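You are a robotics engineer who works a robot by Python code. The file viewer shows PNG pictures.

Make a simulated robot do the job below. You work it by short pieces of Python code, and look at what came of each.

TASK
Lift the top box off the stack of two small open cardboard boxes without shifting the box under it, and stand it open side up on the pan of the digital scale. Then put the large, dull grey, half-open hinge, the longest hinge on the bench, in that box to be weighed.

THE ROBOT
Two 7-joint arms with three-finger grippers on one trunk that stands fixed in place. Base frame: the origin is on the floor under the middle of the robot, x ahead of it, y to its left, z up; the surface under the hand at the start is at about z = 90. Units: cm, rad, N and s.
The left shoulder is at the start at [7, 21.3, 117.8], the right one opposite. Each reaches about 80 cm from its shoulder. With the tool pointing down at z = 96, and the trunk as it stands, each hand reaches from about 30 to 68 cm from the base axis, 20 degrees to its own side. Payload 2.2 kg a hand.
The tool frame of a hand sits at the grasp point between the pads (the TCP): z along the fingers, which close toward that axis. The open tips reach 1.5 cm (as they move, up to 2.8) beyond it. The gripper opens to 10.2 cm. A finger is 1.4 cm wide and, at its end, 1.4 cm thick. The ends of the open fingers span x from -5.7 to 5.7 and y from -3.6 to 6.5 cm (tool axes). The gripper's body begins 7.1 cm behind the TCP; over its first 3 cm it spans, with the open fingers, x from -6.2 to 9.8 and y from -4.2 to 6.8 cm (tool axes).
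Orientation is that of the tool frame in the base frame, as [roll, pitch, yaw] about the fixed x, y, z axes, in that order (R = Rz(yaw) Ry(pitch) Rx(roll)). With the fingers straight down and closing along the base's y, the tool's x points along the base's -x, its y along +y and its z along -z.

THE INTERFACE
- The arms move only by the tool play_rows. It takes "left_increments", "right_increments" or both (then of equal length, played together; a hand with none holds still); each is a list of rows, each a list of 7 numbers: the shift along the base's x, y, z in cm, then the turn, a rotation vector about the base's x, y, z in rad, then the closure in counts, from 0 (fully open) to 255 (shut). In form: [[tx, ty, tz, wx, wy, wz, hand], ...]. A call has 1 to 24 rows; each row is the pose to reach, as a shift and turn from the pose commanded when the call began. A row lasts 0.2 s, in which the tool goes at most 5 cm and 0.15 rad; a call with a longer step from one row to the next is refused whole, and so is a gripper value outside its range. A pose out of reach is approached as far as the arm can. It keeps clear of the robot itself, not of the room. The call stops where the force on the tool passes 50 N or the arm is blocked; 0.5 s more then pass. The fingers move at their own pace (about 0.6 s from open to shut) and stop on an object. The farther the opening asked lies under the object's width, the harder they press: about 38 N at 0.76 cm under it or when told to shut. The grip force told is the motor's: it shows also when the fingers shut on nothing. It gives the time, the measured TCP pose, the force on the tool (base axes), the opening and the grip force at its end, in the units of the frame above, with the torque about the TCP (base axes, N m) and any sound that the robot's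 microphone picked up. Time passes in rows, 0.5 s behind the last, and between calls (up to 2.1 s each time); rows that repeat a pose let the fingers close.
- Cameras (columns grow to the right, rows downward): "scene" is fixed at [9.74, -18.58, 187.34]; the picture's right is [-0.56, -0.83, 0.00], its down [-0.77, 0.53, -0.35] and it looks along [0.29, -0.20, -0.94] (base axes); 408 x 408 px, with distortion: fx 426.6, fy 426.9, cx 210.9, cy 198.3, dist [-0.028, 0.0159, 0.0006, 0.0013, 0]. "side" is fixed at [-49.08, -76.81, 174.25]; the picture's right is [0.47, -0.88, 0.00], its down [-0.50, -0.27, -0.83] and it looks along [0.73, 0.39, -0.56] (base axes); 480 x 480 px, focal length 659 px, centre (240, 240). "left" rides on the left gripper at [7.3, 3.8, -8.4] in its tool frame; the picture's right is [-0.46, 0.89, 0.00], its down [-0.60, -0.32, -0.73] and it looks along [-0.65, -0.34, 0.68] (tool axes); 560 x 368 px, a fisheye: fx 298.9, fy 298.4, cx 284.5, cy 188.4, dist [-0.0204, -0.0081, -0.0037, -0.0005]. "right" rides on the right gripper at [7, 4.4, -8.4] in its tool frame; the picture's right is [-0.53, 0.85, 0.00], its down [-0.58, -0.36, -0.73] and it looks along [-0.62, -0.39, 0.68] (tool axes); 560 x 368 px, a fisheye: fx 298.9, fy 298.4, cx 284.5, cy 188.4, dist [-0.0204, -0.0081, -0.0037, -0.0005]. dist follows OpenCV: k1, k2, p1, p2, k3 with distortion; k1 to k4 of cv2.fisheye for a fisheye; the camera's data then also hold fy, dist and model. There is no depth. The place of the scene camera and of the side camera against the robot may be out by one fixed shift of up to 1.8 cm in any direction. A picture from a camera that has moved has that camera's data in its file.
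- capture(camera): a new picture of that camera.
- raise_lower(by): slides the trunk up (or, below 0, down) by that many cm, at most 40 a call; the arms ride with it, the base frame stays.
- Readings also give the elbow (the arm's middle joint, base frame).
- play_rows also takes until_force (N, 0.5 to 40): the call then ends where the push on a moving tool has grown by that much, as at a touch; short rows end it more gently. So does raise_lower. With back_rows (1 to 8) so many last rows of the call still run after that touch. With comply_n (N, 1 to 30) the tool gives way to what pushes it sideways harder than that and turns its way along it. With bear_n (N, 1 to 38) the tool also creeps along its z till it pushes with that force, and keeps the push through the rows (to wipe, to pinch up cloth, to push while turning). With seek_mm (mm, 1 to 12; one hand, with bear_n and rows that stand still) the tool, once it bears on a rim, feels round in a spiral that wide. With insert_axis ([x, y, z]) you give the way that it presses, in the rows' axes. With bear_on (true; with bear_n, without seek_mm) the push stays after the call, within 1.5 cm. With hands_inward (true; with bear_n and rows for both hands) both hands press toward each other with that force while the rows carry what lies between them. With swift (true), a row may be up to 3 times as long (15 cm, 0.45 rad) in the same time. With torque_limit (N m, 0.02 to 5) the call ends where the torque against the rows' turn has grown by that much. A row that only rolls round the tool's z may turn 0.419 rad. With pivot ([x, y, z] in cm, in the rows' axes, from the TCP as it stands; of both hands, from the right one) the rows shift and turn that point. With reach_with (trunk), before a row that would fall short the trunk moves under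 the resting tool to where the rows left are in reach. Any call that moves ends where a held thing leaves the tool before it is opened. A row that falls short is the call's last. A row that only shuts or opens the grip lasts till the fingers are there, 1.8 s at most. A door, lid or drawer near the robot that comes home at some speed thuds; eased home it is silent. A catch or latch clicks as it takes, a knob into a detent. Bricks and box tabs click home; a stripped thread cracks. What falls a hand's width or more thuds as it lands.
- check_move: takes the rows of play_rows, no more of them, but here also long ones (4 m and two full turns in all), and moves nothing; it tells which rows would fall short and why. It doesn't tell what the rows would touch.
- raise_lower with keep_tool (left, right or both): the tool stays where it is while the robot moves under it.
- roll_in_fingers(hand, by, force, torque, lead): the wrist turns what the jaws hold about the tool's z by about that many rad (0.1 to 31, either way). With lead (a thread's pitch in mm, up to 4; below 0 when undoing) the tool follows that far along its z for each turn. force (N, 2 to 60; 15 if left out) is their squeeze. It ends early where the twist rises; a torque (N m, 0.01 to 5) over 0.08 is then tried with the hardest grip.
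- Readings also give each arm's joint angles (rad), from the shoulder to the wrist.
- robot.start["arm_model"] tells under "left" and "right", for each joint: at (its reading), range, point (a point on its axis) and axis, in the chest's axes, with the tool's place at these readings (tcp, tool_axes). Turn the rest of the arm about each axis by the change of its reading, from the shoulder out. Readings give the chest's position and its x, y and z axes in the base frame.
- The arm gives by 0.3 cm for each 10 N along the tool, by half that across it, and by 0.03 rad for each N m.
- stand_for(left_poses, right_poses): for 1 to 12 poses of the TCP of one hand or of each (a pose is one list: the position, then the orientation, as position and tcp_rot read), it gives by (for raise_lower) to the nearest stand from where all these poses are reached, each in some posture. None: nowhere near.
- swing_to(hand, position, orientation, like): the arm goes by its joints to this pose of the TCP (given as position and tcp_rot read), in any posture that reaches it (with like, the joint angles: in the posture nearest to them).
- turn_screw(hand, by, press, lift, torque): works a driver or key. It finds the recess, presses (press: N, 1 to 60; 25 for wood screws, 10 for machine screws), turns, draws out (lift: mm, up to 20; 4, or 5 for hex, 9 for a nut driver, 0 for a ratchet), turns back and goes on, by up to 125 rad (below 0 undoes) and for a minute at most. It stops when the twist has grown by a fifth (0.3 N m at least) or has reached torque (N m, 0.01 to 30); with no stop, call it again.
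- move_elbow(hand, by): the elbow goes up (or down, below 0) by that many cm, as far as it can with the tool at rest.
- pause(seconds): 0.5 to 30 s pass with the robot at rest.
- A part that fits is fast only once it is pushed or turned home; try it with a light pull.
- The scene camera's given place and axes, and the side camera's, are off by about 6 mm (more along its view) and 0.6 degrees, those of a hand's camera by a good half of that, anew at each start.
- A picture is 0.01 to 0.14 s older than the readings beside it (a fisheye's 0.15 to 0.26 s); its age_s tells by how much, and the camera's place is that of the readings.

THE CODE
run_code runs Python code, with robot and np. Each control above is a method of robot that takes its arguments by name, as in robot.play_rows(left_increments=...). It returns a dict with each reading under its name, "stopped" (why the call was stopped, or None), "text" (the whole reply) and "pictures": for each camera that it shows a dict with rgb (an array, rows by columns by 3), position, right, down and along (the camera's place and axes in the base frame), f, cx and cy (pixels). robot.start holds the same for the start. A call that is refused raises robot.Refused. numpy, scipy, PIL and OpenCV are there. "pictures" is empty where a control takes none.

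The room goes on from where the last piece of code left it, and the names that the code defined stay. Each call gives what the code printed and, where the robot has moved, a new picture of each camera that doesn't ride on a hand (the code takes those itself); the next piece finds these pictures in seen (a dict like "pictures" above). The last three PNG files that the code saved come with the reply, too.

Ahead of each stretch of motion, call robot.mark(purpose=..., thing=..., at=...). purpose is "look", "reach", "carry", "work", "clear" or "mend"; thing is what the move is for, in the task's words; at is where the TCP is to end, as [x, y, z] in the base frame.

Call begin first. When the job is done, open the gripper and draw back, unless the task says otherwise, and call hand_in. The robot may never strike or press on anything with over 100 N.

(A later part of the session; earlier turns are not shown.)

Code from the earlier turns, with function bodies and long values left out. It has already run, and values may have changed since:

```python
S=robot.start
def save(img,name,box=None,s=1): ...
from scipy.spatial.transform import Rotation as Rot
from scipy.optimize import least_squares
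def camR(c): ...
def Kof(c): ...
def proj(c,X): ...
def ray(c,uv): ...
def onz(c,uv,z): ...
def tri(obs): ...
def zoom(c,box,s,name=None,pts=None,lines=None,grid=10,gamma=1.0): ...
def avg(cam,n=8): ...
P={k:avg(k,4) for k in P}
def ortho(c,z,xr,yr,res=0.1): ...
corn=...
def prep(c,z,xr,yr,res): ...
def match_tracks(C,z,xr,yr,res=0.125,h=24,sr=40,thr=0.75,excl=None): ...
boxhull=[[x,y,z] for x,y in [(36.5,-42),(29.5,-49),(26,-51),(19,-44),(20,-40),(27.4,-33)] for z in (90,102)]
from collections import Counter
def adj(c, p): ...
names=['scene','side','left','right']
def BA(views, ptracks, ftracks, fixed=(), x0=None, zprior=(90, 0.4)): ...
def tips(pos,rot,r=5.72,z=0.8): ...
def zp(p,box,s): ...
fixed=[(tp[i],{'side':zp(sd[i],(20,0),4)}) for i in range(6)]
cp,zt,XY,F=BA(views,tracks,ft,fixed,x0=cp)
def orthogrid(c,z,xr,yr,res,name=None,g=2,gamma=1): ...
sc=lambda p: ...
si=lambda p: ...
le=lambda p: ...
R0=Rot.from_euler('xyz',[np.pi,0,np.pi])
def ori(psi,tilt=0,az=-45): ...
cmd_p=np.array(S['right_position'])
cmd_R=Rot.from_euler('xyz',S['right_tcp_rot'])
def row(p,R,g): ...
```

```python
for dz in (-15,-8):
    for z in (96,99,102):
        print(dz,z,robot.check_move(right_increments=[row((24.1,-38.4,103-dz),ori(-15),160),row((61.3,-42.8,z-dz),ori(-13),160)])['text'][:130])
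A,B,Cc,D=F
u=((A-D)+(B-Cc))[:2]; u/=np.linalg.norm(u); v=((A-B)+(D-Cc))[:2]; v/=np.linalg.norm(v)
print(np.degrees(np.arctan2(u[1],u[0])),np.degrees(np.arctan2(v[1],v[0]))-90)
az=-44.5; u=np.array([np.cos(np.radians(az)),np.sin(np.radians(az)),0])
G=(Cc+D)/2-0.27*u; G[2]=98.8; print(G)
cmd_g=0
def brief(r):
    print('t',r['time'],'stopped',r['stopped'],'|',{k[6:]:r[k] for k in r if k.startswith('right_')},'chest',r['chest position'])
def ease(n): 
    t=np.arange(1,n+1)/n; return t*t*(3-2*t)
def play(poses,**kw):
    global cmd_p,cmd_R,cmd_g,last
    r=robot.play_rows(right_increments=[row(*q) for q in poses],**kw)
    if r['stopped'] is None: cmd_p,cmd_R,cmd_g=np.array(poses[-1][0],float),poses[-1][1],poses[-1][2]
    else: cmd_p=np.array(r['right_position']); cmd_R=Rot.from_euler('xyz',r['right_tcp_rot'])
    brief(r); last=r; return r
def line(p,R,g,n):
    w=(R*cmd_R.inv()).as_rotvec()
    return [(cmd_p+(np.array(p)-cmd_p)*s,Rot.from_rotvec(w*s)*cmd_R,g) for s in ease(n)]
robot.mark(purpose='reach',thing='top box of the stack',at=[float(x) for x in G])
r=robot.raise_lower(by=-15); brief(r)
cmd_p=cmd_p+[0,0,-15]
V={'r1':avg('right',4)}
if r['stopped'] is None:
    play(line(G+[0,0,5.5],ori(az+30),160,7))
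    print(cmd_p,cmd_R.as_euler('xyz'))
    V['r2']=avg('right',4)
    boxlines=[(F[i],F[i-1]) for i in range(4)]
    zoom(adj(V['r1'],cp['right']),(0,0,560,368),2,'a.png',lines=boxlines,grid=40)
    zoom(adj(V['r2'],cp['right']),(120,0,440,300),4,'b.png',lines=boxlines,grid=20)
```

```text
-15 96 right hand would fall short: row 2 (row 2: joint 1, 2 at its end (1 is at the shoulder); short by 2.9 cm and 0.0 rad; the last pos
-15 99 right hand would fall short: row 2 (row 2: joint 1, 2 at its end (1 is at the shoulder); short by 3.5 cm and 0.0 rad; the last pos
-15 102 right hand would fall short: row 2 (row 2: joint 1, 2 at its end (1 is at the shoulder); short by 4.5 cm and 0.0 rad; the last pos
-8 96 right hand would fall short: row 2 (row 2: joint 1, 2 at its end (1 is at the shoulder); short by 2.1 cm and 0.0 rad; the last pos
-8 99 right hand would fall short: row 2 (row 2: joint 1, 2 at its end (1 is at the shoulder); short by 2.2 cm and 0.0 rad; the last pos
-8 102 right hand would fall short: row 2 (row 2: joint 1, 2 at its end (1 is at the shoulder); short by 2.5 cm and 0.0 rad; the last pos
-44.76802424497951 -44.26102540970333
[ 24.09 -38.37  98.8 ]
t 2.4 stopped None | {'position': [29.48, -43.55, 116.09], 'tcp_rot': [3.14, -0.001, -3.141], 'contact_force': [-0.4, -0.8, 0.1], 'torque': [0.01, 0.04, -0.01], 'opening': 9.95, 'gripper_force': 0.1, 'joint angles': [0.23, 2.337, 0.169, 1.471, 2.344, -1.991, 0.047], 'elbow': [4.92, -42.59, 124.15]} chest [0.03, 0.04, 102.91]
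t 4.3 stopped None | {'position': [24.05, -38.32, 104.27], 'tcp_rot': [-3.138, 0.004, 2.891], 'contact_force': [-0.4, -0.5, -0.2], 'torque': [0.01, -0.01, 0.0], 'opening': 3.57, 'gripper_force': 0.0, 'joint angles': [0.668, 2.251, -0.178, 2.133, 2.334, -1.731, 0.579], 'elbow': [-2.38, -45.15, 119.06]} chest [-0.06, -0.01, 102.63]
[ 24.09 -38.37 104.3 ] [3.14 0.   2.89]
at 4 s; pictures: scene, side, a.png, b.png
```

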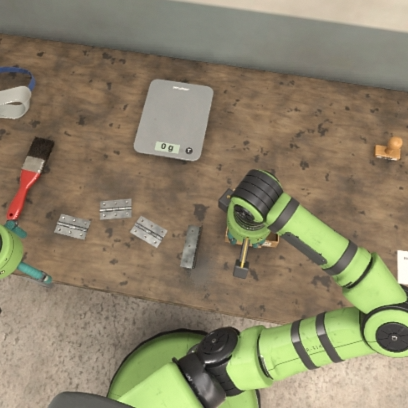

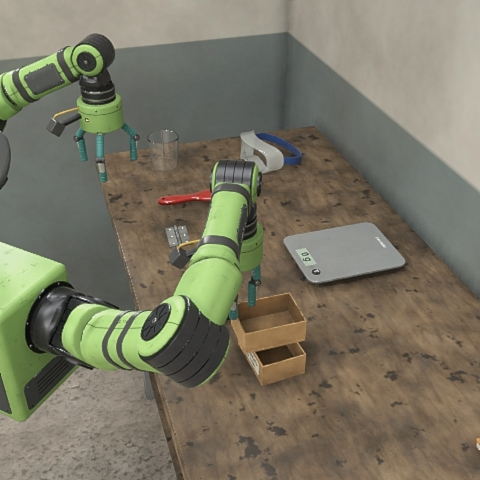

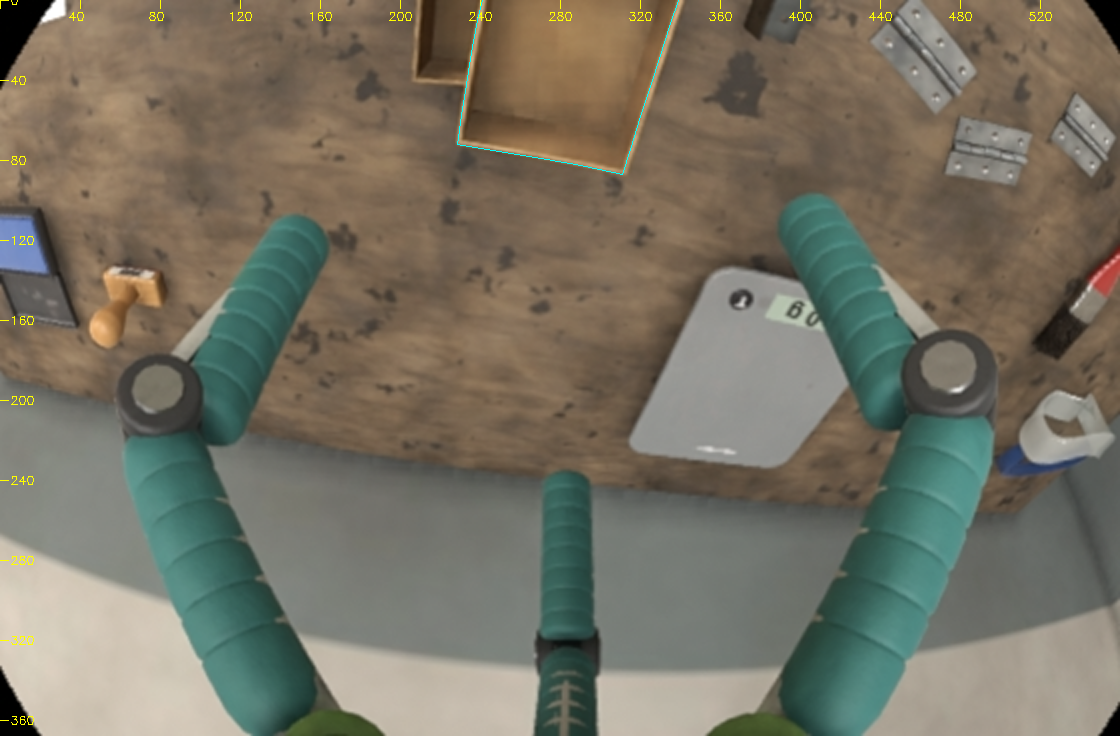

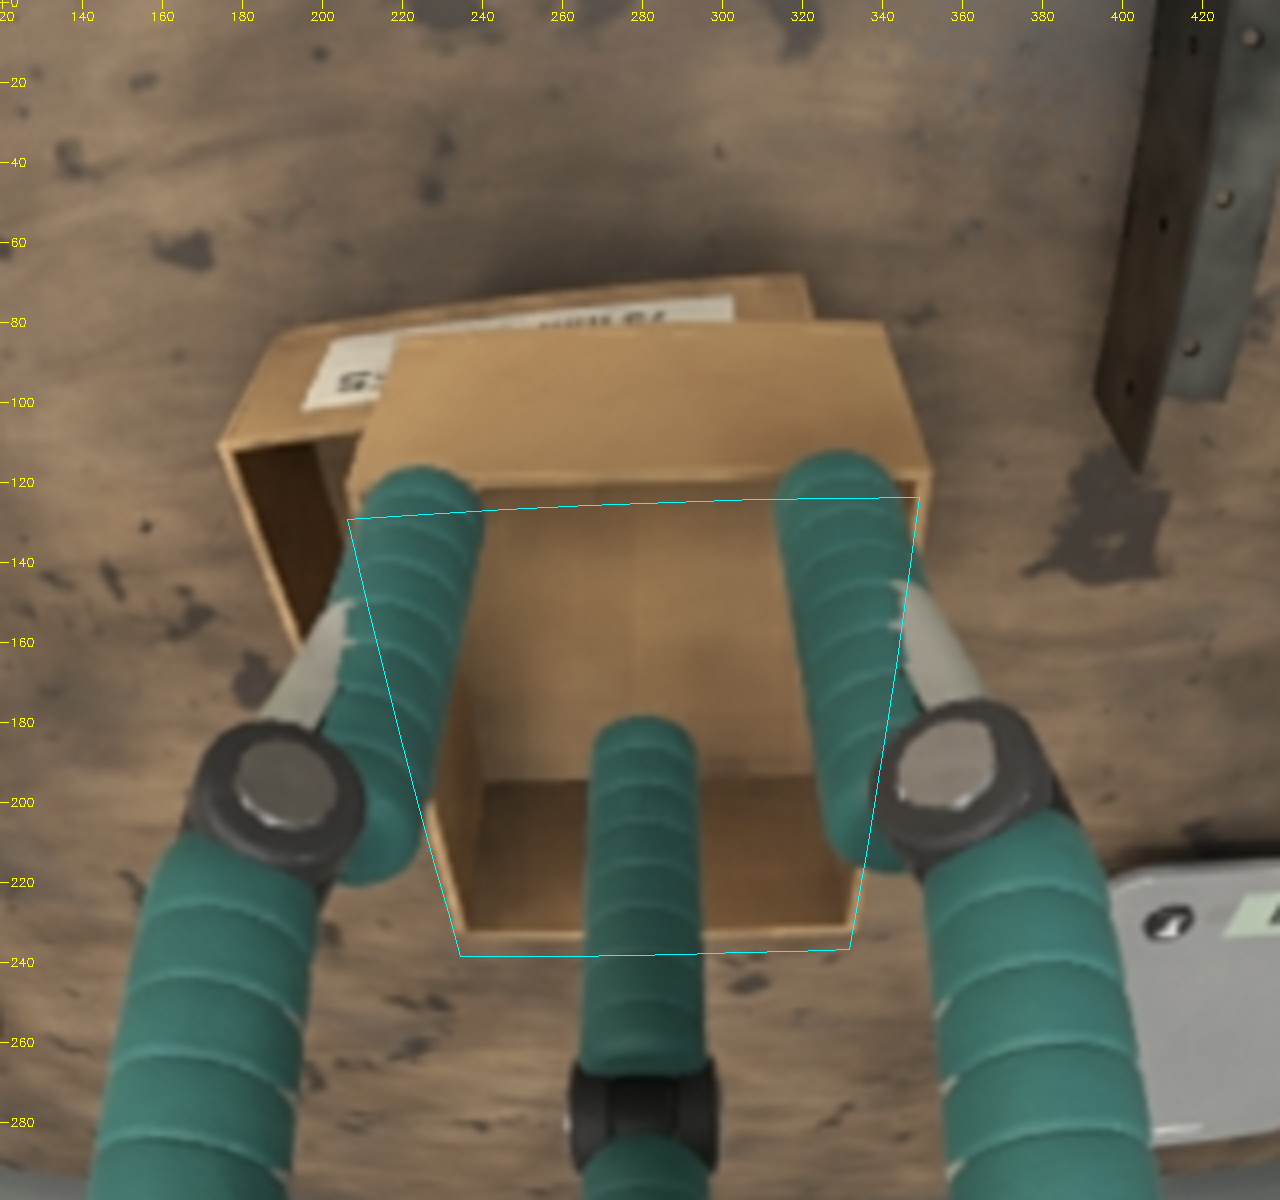

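```python
from scipy.ndimage import map_coordinates
def toolcam(c,pos,rot):
    Rm=Rot.from_euler('xyz',rot).as_matrix(); d=dict(c)
    d['position']=Rm.T@(c['position']-np.array(pos))
    d['right'],d['down'],d['along']=camR(c)@Rm; return d
T0=toolcam(P['right'],S['right_position'],S['right_tcp_rot']); T2=toolcam(V['r2'],last['right_position'],last['right_tcp_rot'])
pose2=(last['right_position'],last['right_tcp_rot'])
np.set_printoptions(precision=3)
for T in (T0,T2): print(T['position'],T['right'],T['along'])
def tealness(img):
    f=img.astype(float); return (f[...,1]+f[...,2])/2-f[...,0]
def finger_edges(T,r,zs):
    out=[]; tl=tealness(T['rgb'])
    for i,a in enumerate(np.radians([90,210,330])):
        c0=np.array([r*np.cos(a),r*np.sin(a),0]); d=c0-T['position']; d[2]=0; d/=np.linalg.norm(d); n=np.array([-d[1],d[0],0])
        for z in zs:
            for sg in(-1,1):
                ss=np.linspace(0.3,1.2,90); uv=proj(T,c0+[0,0,z]+sg*ss[:,None]*n)
                pr=map_coordinates(tl,[uv[:,1],uv[:,0]],order=1)
                hi=np.median(pr[:20]); lo=np.median(pr[-15:])
                if hi<15 or lo>0: continue
                th=(hi+lo)/2; j=np.argmax(pr<th); out.append((i,sg,uv[j]))
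    return out
T1=dict(T0); T1['rgb']=V['r1']['rgb']; T2n=dict(T0); T2n['rgb']=V['r2']['rgb']
E=[finger_edges(T1,5.68,np.linspace(-0.6,0.9,8)),finger_edges(T2n,2.485,np.linspace(0.6,2.2,8))]
def fres(x):
    c=adj(T0,x[:6]); r=[]
    for e,rr in zip(E,x[6:8]):
        for i,sg,uv in e:
            a=np.radians([90,210,330][i]); c0=np.array([rr*np.cos(a),rr*np.sin(a),0]); d=ray(c,uv); n=np.array([-d[1],d[0],0]); n/=np.linalg.norm(n)
            r.append((abs((c0-c['position'])@n)-x[8])/0.015)
    return np.r_[r,x[:3]/0.25,x[3:6]/0.005,(x[6]-5.7)/0.05,(x[7]-2.5)/0.05]
s=least_squares(fres,np.r_[np.zeros(6),5.7,2.5,0.7],loss='soft_l1'); print(s.x[:3],np.degrees(s.x[3:6]),s.x[6:],s.cost,len(s.fun)); print(np.sqrt(np.diag(np.linalg.inv(s.jac.T@s.jac))))
print('BA',cp['right'][:3],np.degrees(cp['right'][3:]))
cf=s.x[:6]
for q in (cf,cp['right']):
    c=adj(V['r2'],q)
    print([onz(c,zp(p,(120,0),4),99.3) for p in [(850,929),(464,936),(354,487),(926,472)]])
V['side2']=avg('side',6); V['scene2']=avg('scene',6); V['left2']=avg('left',4)
zoom(adj(V['side2'],cp['side']),(200,250,320,395),8,'a.png',pts=tips(np.array(pose2[0]),pose2[1],2.5,2.65),lines=boxlines)
zoom(V['r2'],(160,60,460,260),4,'b.png',grid=20)
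zoom(V['left2'],(0,0,560,368),2,'c.png',grid=40)
```

```text
[ 7.026  4.458 -8.466] [-0.533  0.846  0.   ] [-0.62  -0.391  0.681]
[ 6.963  4.476 -8.354] [-0.534  0.845 -0.002] [-0.619 -0.39   0.682]
[ 0.185 -0.05  -0.054] [-0.216 -0.301  0.023] [5.572 2.493 0.649] 85.83781864055928 61
[0.047 0.211 0.204 0.006 0.004 0.003 0.088 0.039 0.012]
BA [ 0.213 -0.561 -0.056] [-0.106 -0.401  0.09 ]
[array([ 34.601, -43.443,  99.3  ]), array([ 29.197, -48.874,  99.3  ]), array([ 21.659, -41.328,  99.3  ]), array([ 27.117, -35.856,  99.3  ])]
[array([ 34.016, -42.864,  99.3  ]), array([ 28.759, -48.165,  99.3  ]), array([ 21.394, -40.814,  99.3  ]), array([ 26.694, -35.479,  99.3  ])]
at 4 s; pictures: a.png, b.png, c.png
```

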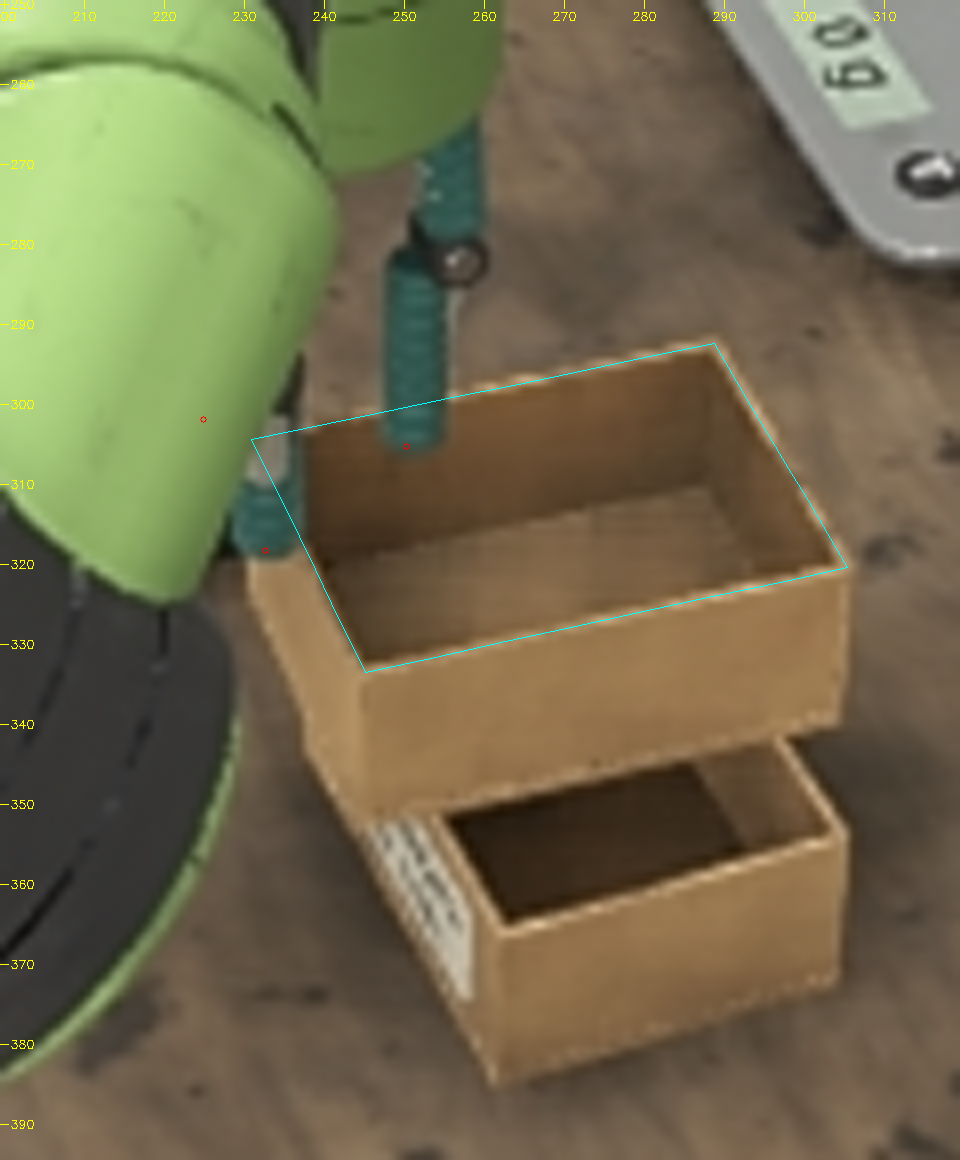

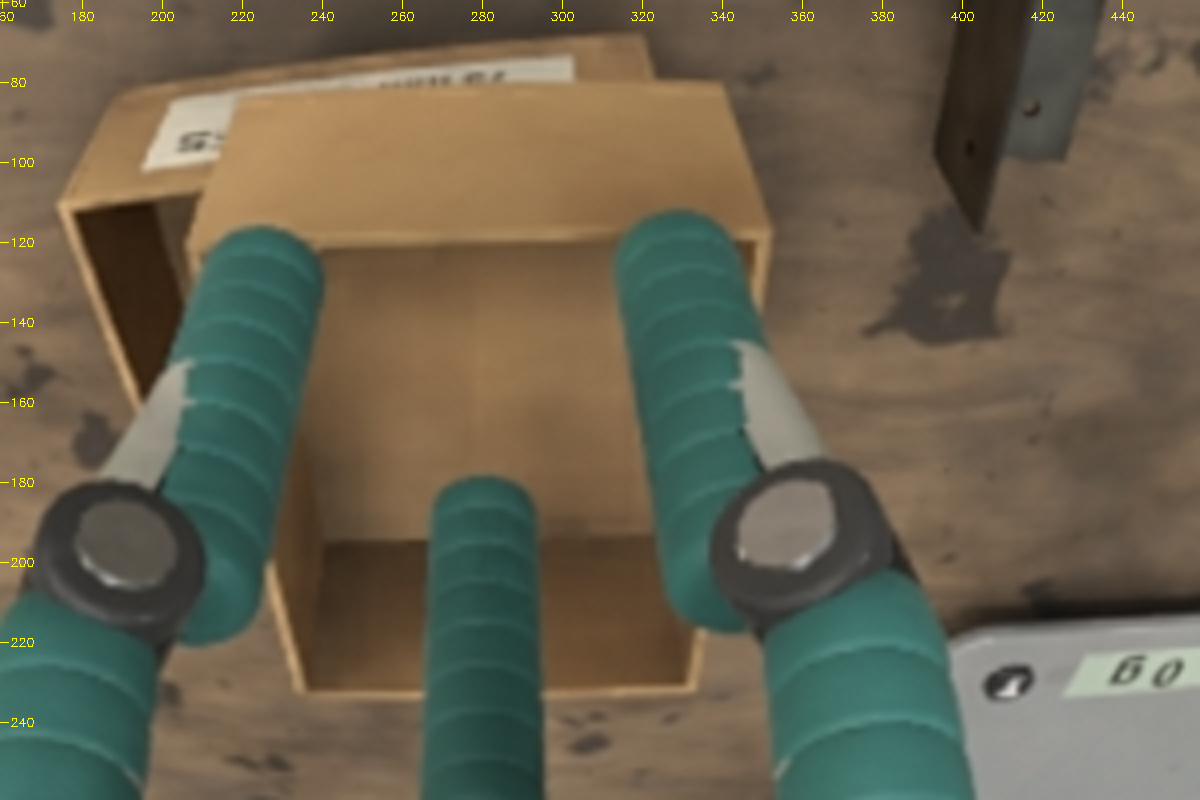

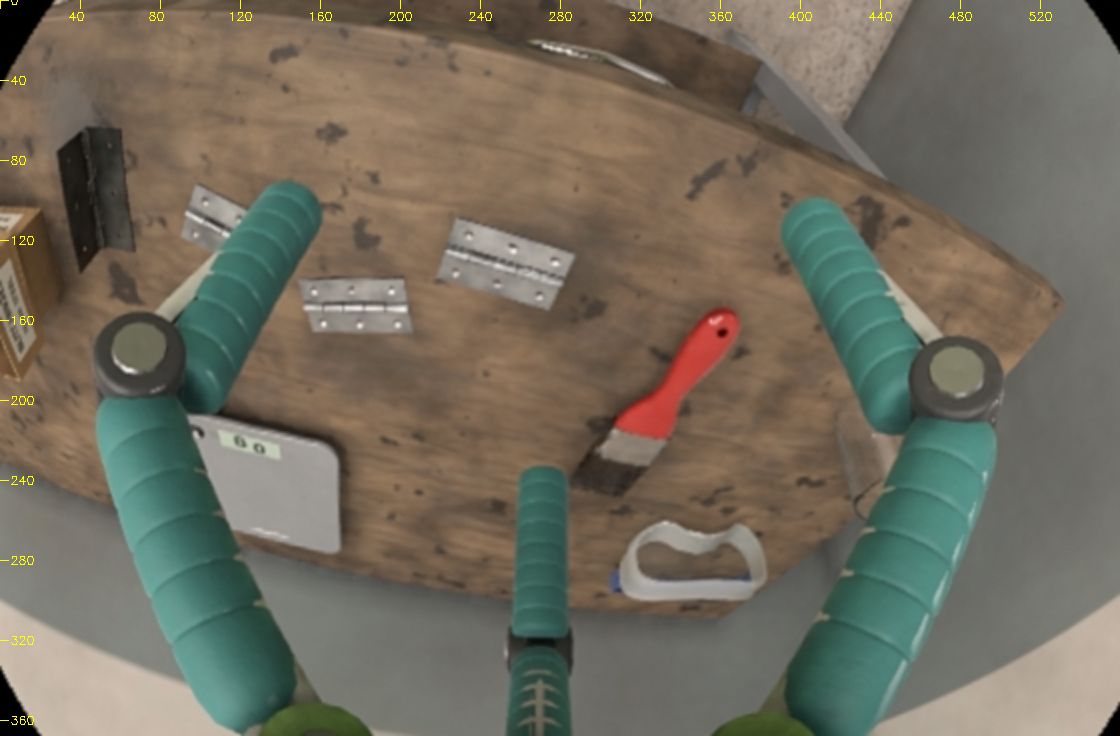

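```python
from scipy.sparse import lil_matrix
views={k:(k,P[k]) for k in P}; views.update(r1=('right',V['r1']),r2=('right',V['r2']),l2=('left',V['left2']))
Cv={k:adj(c,cp[n]) for k,(n,c) in views.items()}
hingehull=[[x,y,z] for x,y in [(28.9,-24.5),(36.2,-31.8),(33.6,-34.5),(26.2,-27.2)] for z in (90.5,93.8)]
scalehull=[[x,y,z] for x,y in [(47,-42.5),(59,-30.5),(74.5,-46),(62.5,-58)] for z in (90.5,92.4)]
tracks=match_tracks(Cv,90.52,(-20,100),(-100,40),h=18,sr=14,thr=0.8,excl=[boxhull,hingehull,scalehull])
tracks=[t for t in tracks if len(t[1])>=3]
print(len(tracks),Counter(k for t in tracks for k in t[1]))
for k,p in zip('ABCD',[(850,929),(464,936),(354,487),(926,472)]): corn[k]['r2']=zp(p,(120,0),4)
ft=[(F[i],corn[k]) for i,k in enumerate('ABCD')]
t2=tips(np.array(pose2[0]),pose2[1],2.5,2.5)
fixed2=fixed+[(t2[1],{'side':zp((414,438),(200,250),8)}),(t2[2],{'side':zp((266,541),(200,250),8)})]
def BA2(views,ptracks,ftracks,fixed,x0):
    hv=[k for k,(n,c) in views.items() if n in('left','right')]
    n0=25+6*len(hv)+3; npl=len(ptracks)
    def unpack(x):
        cp={n:x[6*i:6*i+6] for i,n in enumerate(names)}
        vp={k:cp[n]+(x[25+6*hv.index(k):31+6*hv.index(k)] if k in hv else 0) for k,(n,c) in views.items()}
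        return cp,vp,x[24],x[n0:n0+2*npl].reshape(-1,2),x[n0+2*npl:].reshape(-1,3)
    obs={k:[[],[],[]] for k in views}
    for i,(X,t) in enumerate(list(ptracks)+list(ftracks)+list(fixed)):
        for k,uv in t.items(): obs[k][0].append(i); obs[k][1].append(uv); obs[k][2].append(0.3 if i<npl+len(ftracks) else 1.0)
    def res(x,detail=False):
        cp,vp,z,XY,F=unpack(x)
        X=np.vstack([np.c_[XY,np.full(len(XY),z)],F]+[np.atleast_2d(f[0]) for f in fixed]); r=[];D={}
        for k,(n,c) in views.items():
            if not obs[k][0]: continue
            e=(proj(adj(c,vp[k]),X[obs[k][0]])-np.array(obs[k][1])); D[k]=e; e=(e/np.array(obs[k][2])[:,None]).ravel()
            r.append(np.sign(e)*np.sqrt(4*np.log1p(e*e/4)))
        for n in names:
            sp,sr_=(1.1,0.009) if n in('scene','side') else (0.25,0.005)
            r.append(cp[n][:3]/sp); r.append(cp[n][3:]/sr_)
        r.append((x[25:n0-3].reshape(-1,6)/np.array([.05,.05,.05,.001,.001,.001])).ravel())
        r.append(fres(np.r_[cp['right'],x[n0-3:n0]])*0.2)
        return D if detail else np.concatenate(r)
    x=np.r_[np.concatenate([x0[n] for n in names]),90.5,np.zeros(6*len(hv)),5.65,2.5,0.66,np.concatenate([t[0][:2] for t in ptracks]),np.concatenate([t[0] for t in ftracks])]
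    s=least_squares(res,x,x_scale='jac',max_nfev=30,ftol=1e-4)
    D=res(s.x,True); print({k:round(float(np.median(np.linalg.norm(e,axis=1))),2) for k,e in D.items()},s.cost,s.status)
    return unpack(s.x)
cp2,vp,zt,XY,F2=BA2(views,tracks,ft,fixed2,cp)
for n in vp: print(n,vp[n][:3],np.degrees(vp[n][3:]))
print(zt,F2,[np.linalg.norm(F2[i]-F2[i-1]) for i in range(4)],(F2[2]+F2[3])/2)
A,B,Cc,D=F2
u_=((A-D)+(B-Cc))[:2]; v_=((A-B)+(D-Cc))[:2]
print(np.degrees(np.arctan2(u_[1],u_[0])),np.degrees(np.arctan2(v_[1],v_[0]))-90)
```

```text
99 Counter({'scene': 68, 'right': 67, 'side': 61, 'left': 59, 'l2': 52, 'r1': 50, 'r2': 35})
{'scene': 0.13, 'side': 0.09, 'left': 0.11, 'right': 0.1, 'r1': 0.16, 'r2': 0.14, 'l2': 0.15} 275.5843730863953 2
scene [0.794 0.415 0.979] [ 0.336 -0.38  -0.6  ]
side [ 0.106  1.007 -0.812] [ 0.523 -0.638 -0.297]
left [ 0.518 -0.352  0.079] [-0.142 -0.518  0.041]
right [ 0.23  -0.546 -0.056] [ 0.034 -0.26  -0.061]
r1 [ 0.139 -0.531  0.059] [ 0.079 -0.313 -0.041]
r2 [ 0.204 -0.374 -0.076] [ 0.098 -0.336  0.074]
l2 [ 0.359 -0.42   0.019] [-0.136 -0.447  0.141]
90.08808193154972 [[ 34.697 -43.412  99.033]
 [ 29.24  -48.924  99.029]
 [ 21.62  -41.317  98.962]
 [ 27.106 -35.761  98.991]] [np.float64(10.778503382510609), np.float64(7.756704985585004), np.float64(10.767506948359253), np.float64(7.8081638762165575)] [ 24.363 -38.539  98.976]
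-45.086531313771204 -44.674175639817484
at 4 s; pictures: none, as the robot has not moved
```

```python
cp=cp2; F=F2
az=-44.9; u=np.array([np.cos(np.radians(az)),np.sin(np.radians(az)),0])
G=np.array([24.15,-38.37,98.5])
robot.mark(purpose='reach',thing='top box of the stack',at=[float(x) for x in G])
r=play(line(G,ori(az+30),160,6))
V['r3']=avg('right',3)
if r['stopped'] is None and np.linalg.norm(r['right_contact_force'])<3:
    r=play([(G,cmd_R,210),(G,cmd_R,250)])
V['r4']=avg('right',3); pose4=(last['right_position'],last['right_tcp_rot'])
zoom(V['r3'],(100,40,460,340),3,'a.png',grid=20)
zoom(V['r4'],(100,40,460,340),3,'b.png',grid=20)
boxlines=[(F[i],F[i-1]) for i in range(4)]
zoom(adj(avg('side',4),cp['side']),(200,270,320,395),8,'c.png',lines=boxlines)
```

```text
t 6.0 stopped None | {'position': [24.27, -38.22, 98.52], 'tcp_rot': [-3.138, 0.002, 2.883], 'contact_force': [0.7, -0.1, -0.2], 'torque': [0.05, 0.01, 0.03], 'opening': 3.57, 'gripper_force': 0.1, 'joint angles': [0.745, 2.206, -0.365, 2.283, 2.218, -1.606, 0.634], 'elbow': [-2.53, -46.26, 117.27]} chest [-0.06, -0.01, 102.63]
t 7.1 stopped None | {'position': [24.28, -38.22, 98.5], 'tcp_rot': [-3.14, 0.002, 2.883], 'contact_force': [-0.5, -0.1, -0.3], 'mean force': [0.03, -0.09, 0.07], 'torque': [-0.04, 0.01, -0.02], 'opening': 0.31, 'gripper_force': 37.8, 'joint angles': [0.747, 2.206, -0.365, 2.283, 2.218, -1.606, 0.634], 'elbow': [-2.53, -46.26, 117.27]} chest [-0.06, -0.01, 102.63]
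at 7 s; pictures: scene, side, a.png, b.png, c.png
```

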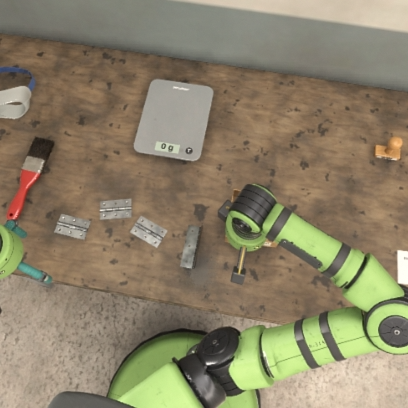

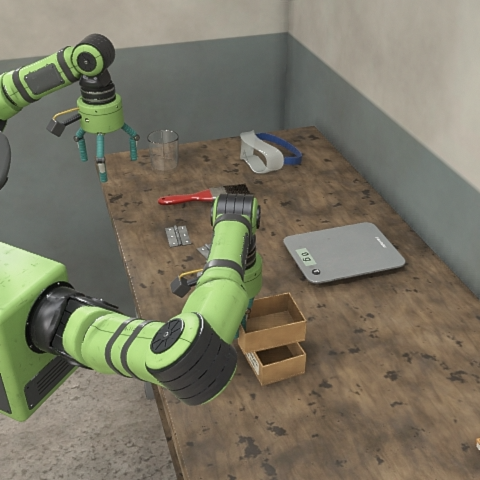

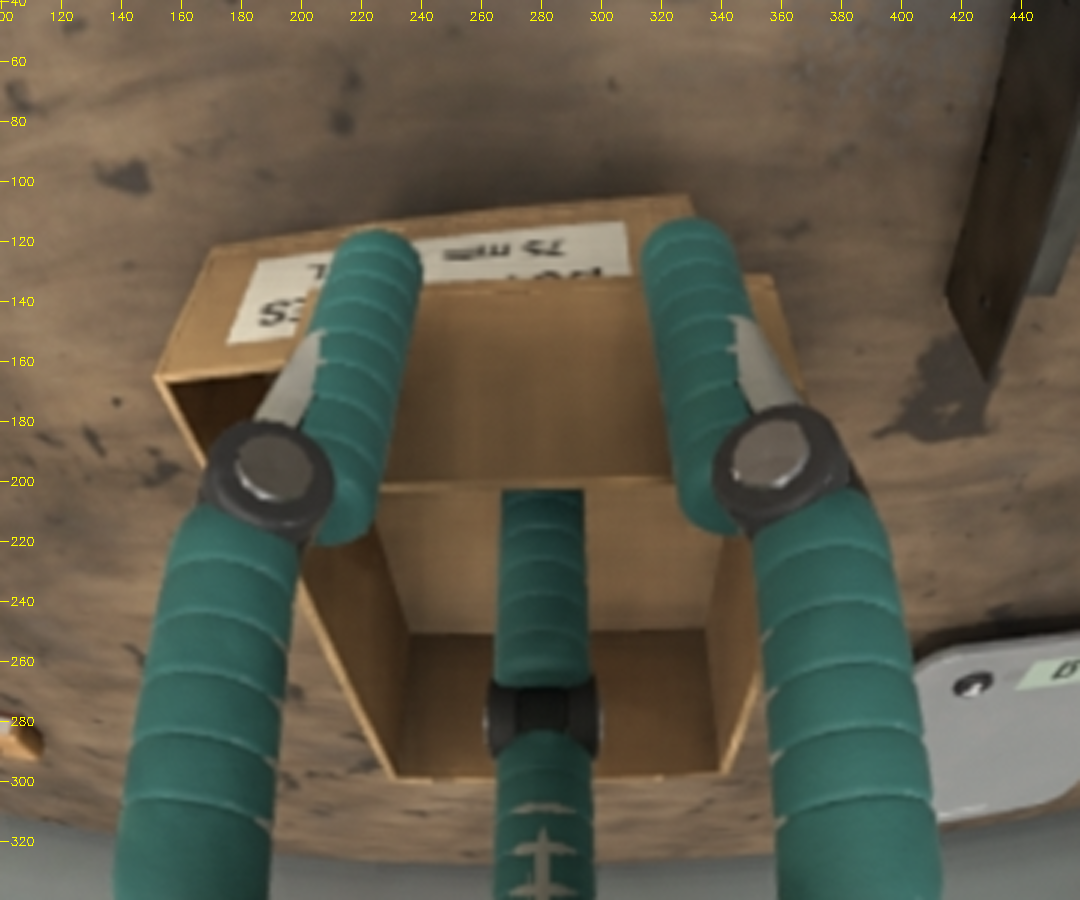

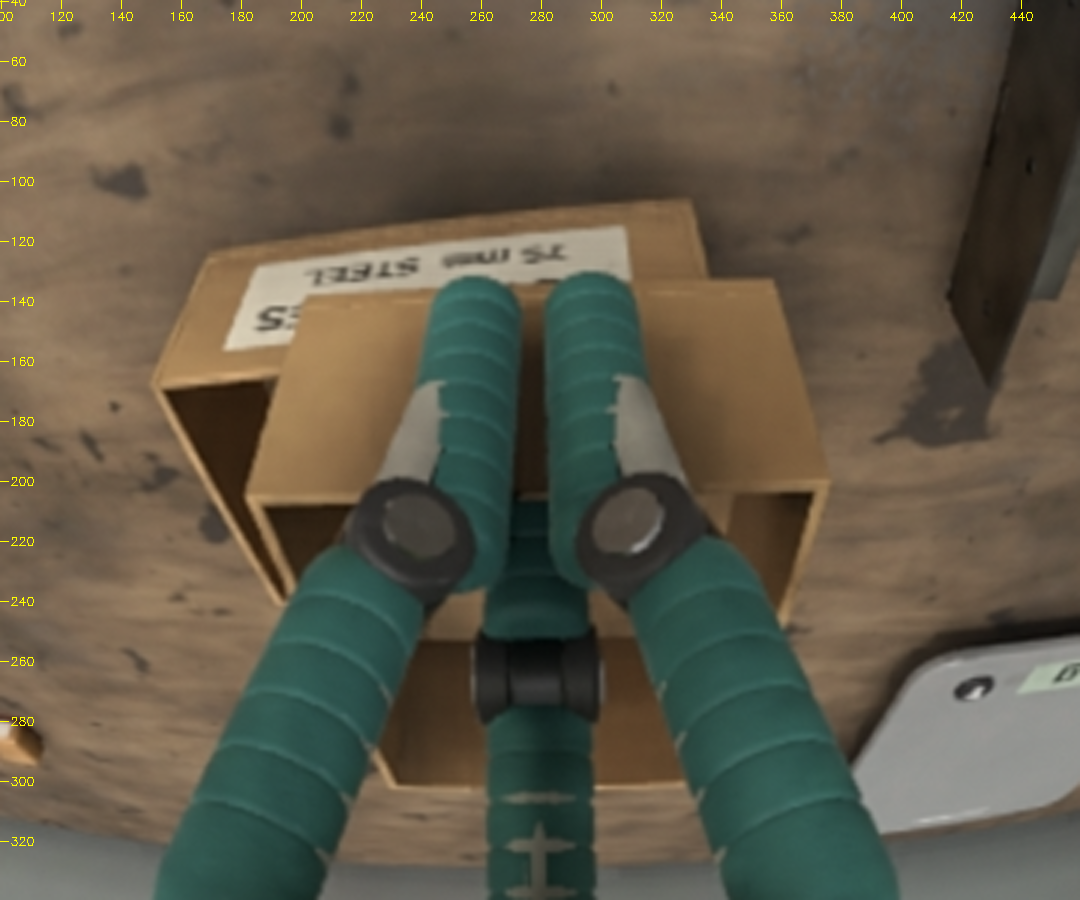

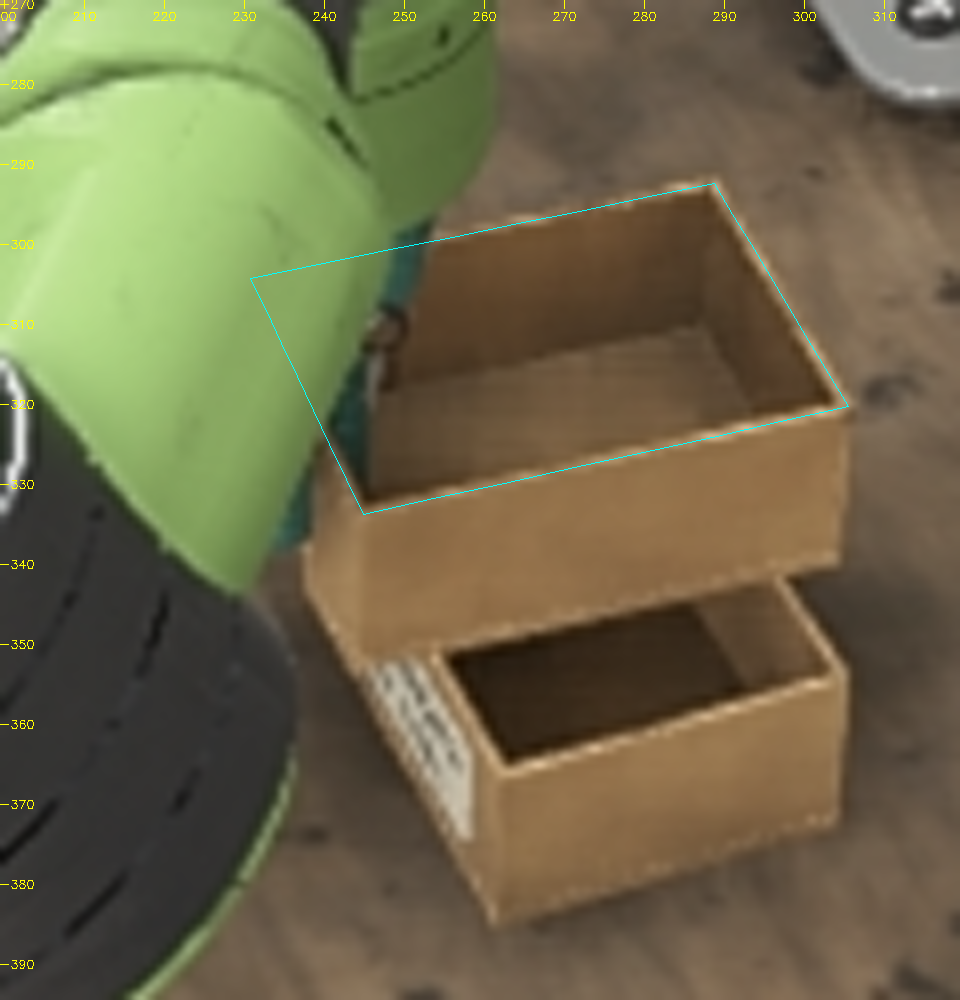

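```python
C={k:adj(P[k],vp[k]) for k in P}
print('button',tri([(C['right'],zp((401,196),(295,70),7)),(C['scene'],zp((636,362),(30,60),4)),(C['side'],zp((664,287),(150,200),4))]))
print('disp',tri([(C['right'],zp((472,253),(295,70),7)),(C['scene'],zp((600,339),(30,60),4)),(C['side'],zp((666,255),(150,200),4))]))
print('spot',tri([(C['right'],zp((628,485),(295,70),7)),(C['scene'],zp((501,236),(30,60),4)),(C['side'],zp((714,155),(150,200),4))]))
C['scene']=adj(V['scene2'],cp['scene'])
orthogrid(C['scene'],91.95,(45,80),(-62,-27),0.035,'a.png')
for p in [(57.4,-41.0),(57.7,-41.3)]:
    print(robot.check_move(right_increments=[row(G+[0,0,3],cmd_R,250),row((50,-40.5,101),ori(-13),250),row(p+(97.5,),ori(-13),250),row(p+(95.6,),ori(-13),250),row(p+(100,),ori(-13),250)])['text'])
```

```text
button (array([ 51.379, -42.314,  91.984]), [array([0.1, 0.2]), array([0. , 0.2]), array([ 0.1, -0. ])])
disp (array([ 53.98 , -41.366,  91.952]), [array([0. , 0.3]), array([-0. ,  0.3]), array([ 0.1, -0. ])])
spot (array([ 63.731, -40.262,  91.91 ]), [array([0. , 0.1]), array([-0. ,  0.3]), array([ 0.2, -0.1])])
every row is in reach
every row is in reach
at 7 s; pictures: scene, side, a.png
```

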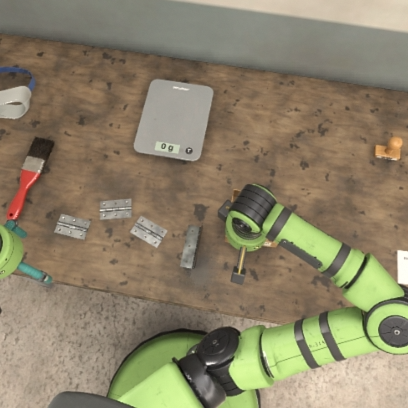

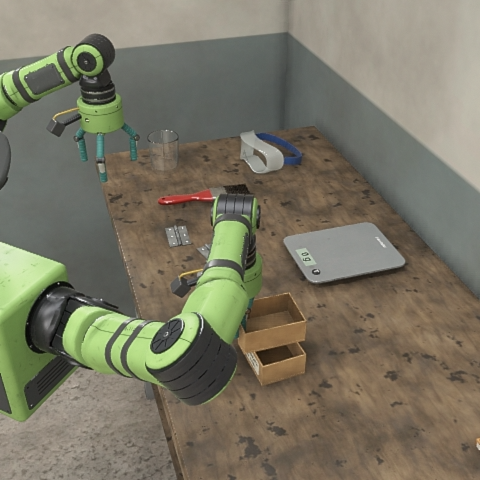

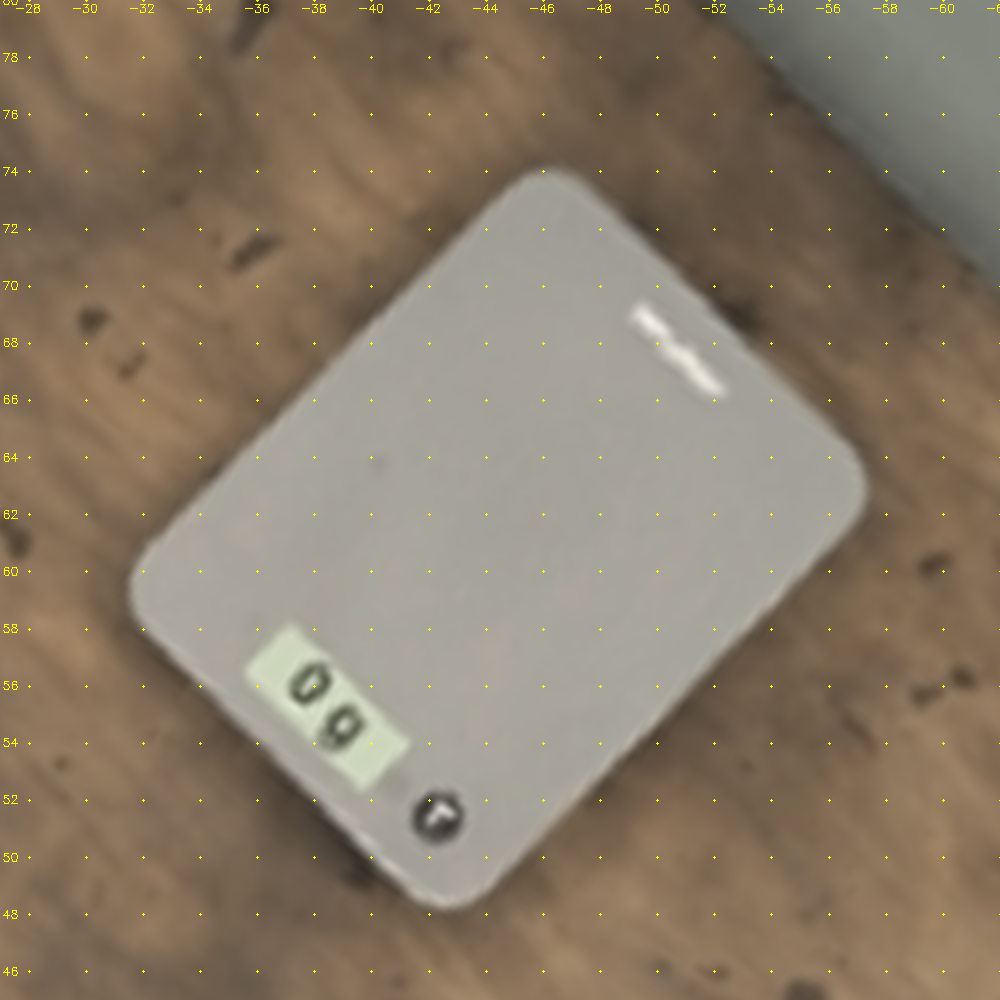

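```python
from scipy.interpolate import BSpline
def curve(ctrl,R,g,n,rwin=(0,1),k=2):
    ctrl=np.array([cmd_p]+[np.array(c,float) for c in ctrl]); m=len(ctrl)
    kn=np.r_[np.zeros(k),np.linspace(0,1,m-k+1),np.ones(k)]
    pts=BSpline(kn,ctrl,k)(np.linspace(0,1,600)); L=np.r_[0,np.cumsum(np.linalg.norm(np.diff(pts,axis=0),axis=1))]
    w=(R*cmd_R.inv()).as_rotvec(); out=[]
    for i,s in enumerate(ease(n)):
        p=np.array([np.interp(s*L[-1],L,pts[:,j]) for j in range(3)])
        t=np.clip(((i+1)/n-rwin[0])/(rwin[1]-rwin[0]),0,1); t=t*t*(3-2*t)
        out.append((p,Rot.from_rotvec(w*t)*cmd_R,g(i) if callable(g) else g))
    return out
Gp=np.array([57.3,-40.9,95.95])
path=curve([G+[0,0,4.2],(36,-39.2,102.5),(54,-40.6,100),Gp+[0,0,0.9]],cmd_R,250,18)
print(np.array([p[0] for p in path]))
t=robot.check_move(right_increments=[row(*q) for q in path])['text']; print(t)
if 'every row' in t:
    robot.mark(purpose='carry',thing='top box onto the pan of the digital scale',at=[float(x) for x in Gp])
    r=play(path)
    V['r5']=avg('right',3)
    zoom(V['r5'],(100,40,460,340),3,'a.png',grid=20)
    zoom(adj(avg('side',4),cp['side']),(170,190,420,395),5,'b.png',grid=20)
```

```text
[[ 24.159 -38.371  98.826]
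 [ 24.304 -38.381  99.741]
 [ 24.964 -38.427 101.023]
 [ 26.515 -38.536 102.091]
 [ 28.735 -38.691 102.562]
 [ 31.31  -38.872 102.568]
 [ 34.108 -39.074 102.423]
 [ 37.049 -39.292 102.187]
 [ 40.06  -39.52  101.876]
 [ 43.063 -39.75  101.51 ]
 [ 45.986 -39.977 101.105]
 [ 48.739 -40.193 100.596]
 [ 51.235 -40.392  99.962]
 [ 53.384 -40.566  99.217]
 [ 55.104 -40.709  98.411]
 [ 56.335 -40.814  97.645]
 [ 57.06  -40.878  97.07 ]
 [ 57.3   -40.9    96.85 ]]
every row is in reach
t 11.2 stopped None | {'position': [57.35, -40.74, 96.71], 'tcp_rot': [-3.14, 0.0, 2.883], 'contact_force': [-0.1, 0.6, -0.9], 'torque': [0.02, 0.0, 0.0], 'opening': 0.28, 'gripper_force': 37.3, 'joint angles': [-0.969, 2.555, 0.634, 0.745, 2.306, -1.592, 0.185], 'elbow': [29.85, -36.71, 115.37]} chest [-0.05, -0.01, 102.58]
at 11 s; pictures: scene, side, a.png, b.png
```

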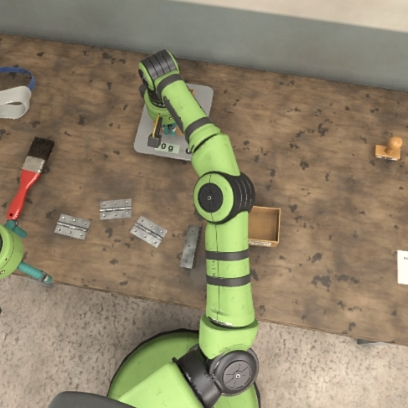

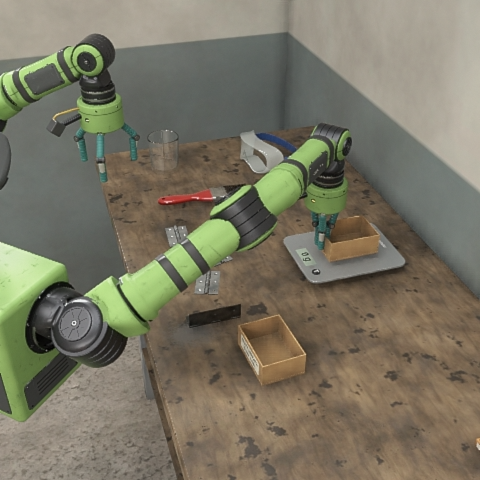

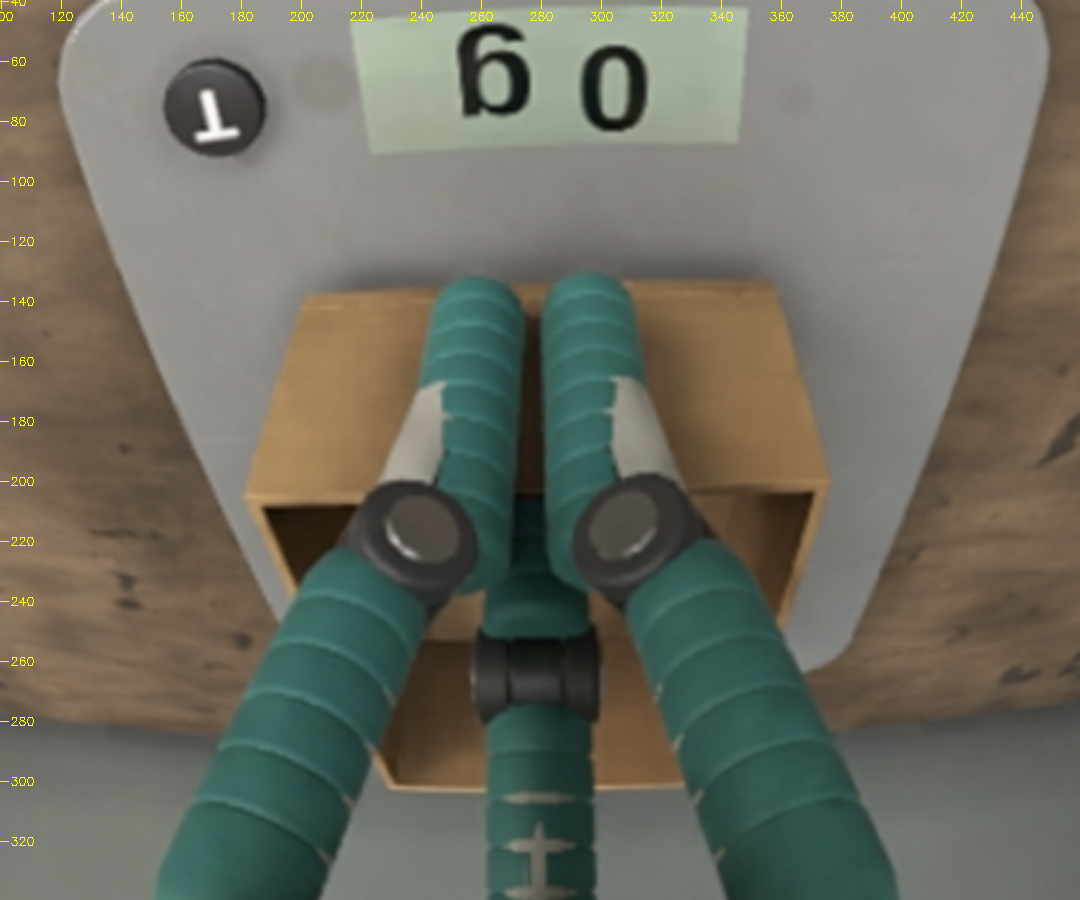

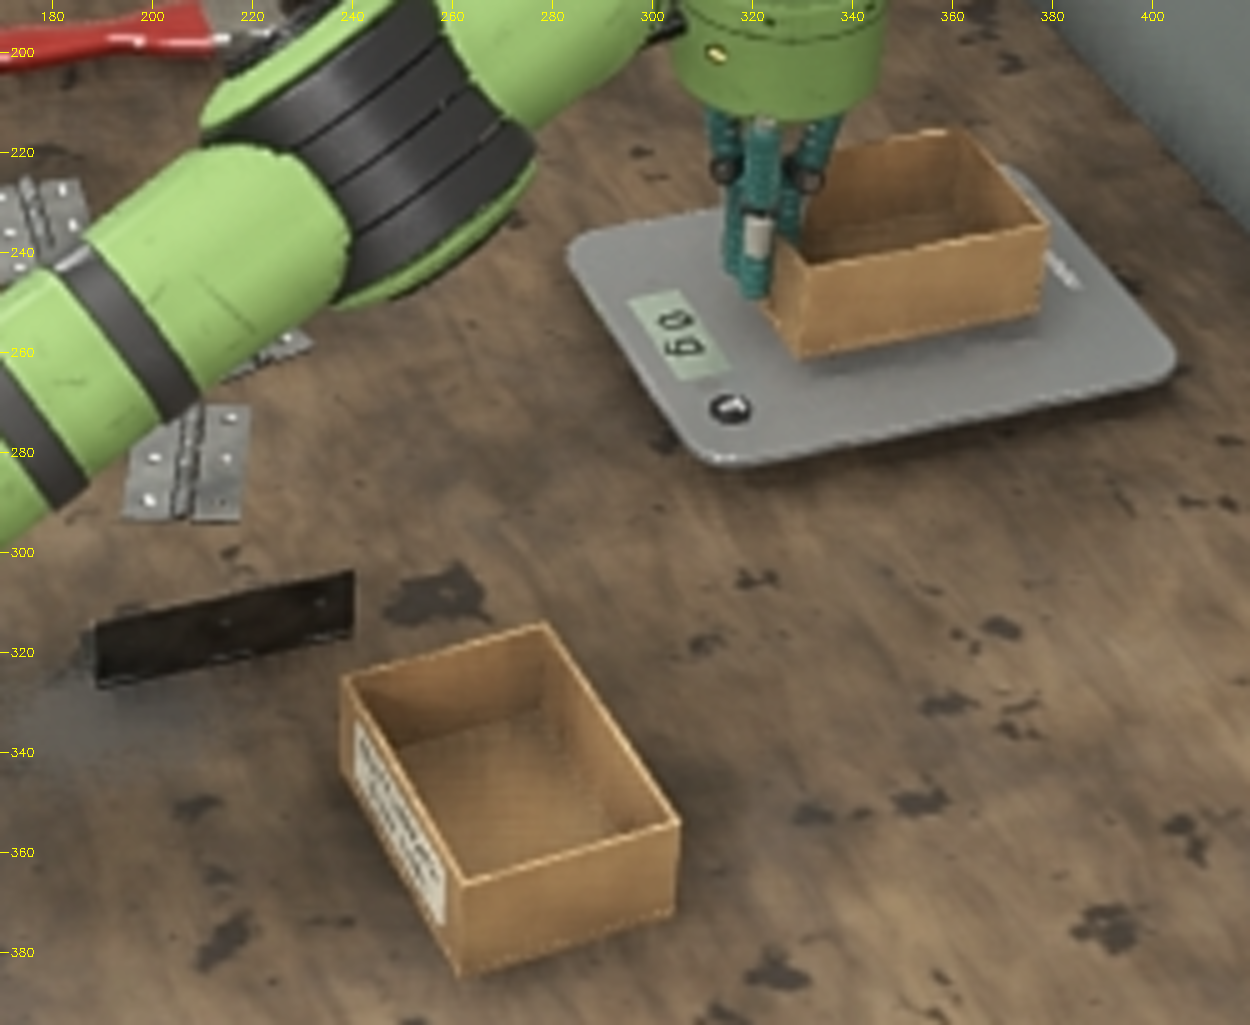

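```python
V['r5']=avg('right',3); V['side5']=avg('side',8); V['scene5']=avg('scene',8)
p0=cmd_p.copy()
r=play([(p0-[0,0,d],cmd_R,250) for d in (0.25,0.5,0.65,0.8,0.92,1.04,1.16,1.28,1.4)],until_force=2.0)
V['r6']=avg('right',2)
zoom(V['r6'],(100,40,460,340),3,'a.png',grid=20)
```

```text
t 13.4 stopped stopped in row 9 (right hand): the force on the tool changed by as much as was asked; the commanded pose now lies on the row's line, as far along as the tool got | {'position': [57.31, -40.75, 95.83], 'tcp_rot': [-3.14, 0.002, 2.883], 'contact_force': [1.0, 0.5, 0.0], 'torque': [-0.04, -0.01, 0.0], 'opening': 0.28, 'gripper_force': 37.1, 'joint angles': [-0.97, 2.539, 0.63, 0.784, 2.299, -1.562, 0.201], 'elbow': [29.71, -36.98, 115.5]} chest [-0.08, -0.02, 102.65]
at 13 s; pictures: scene, side, a.png
```

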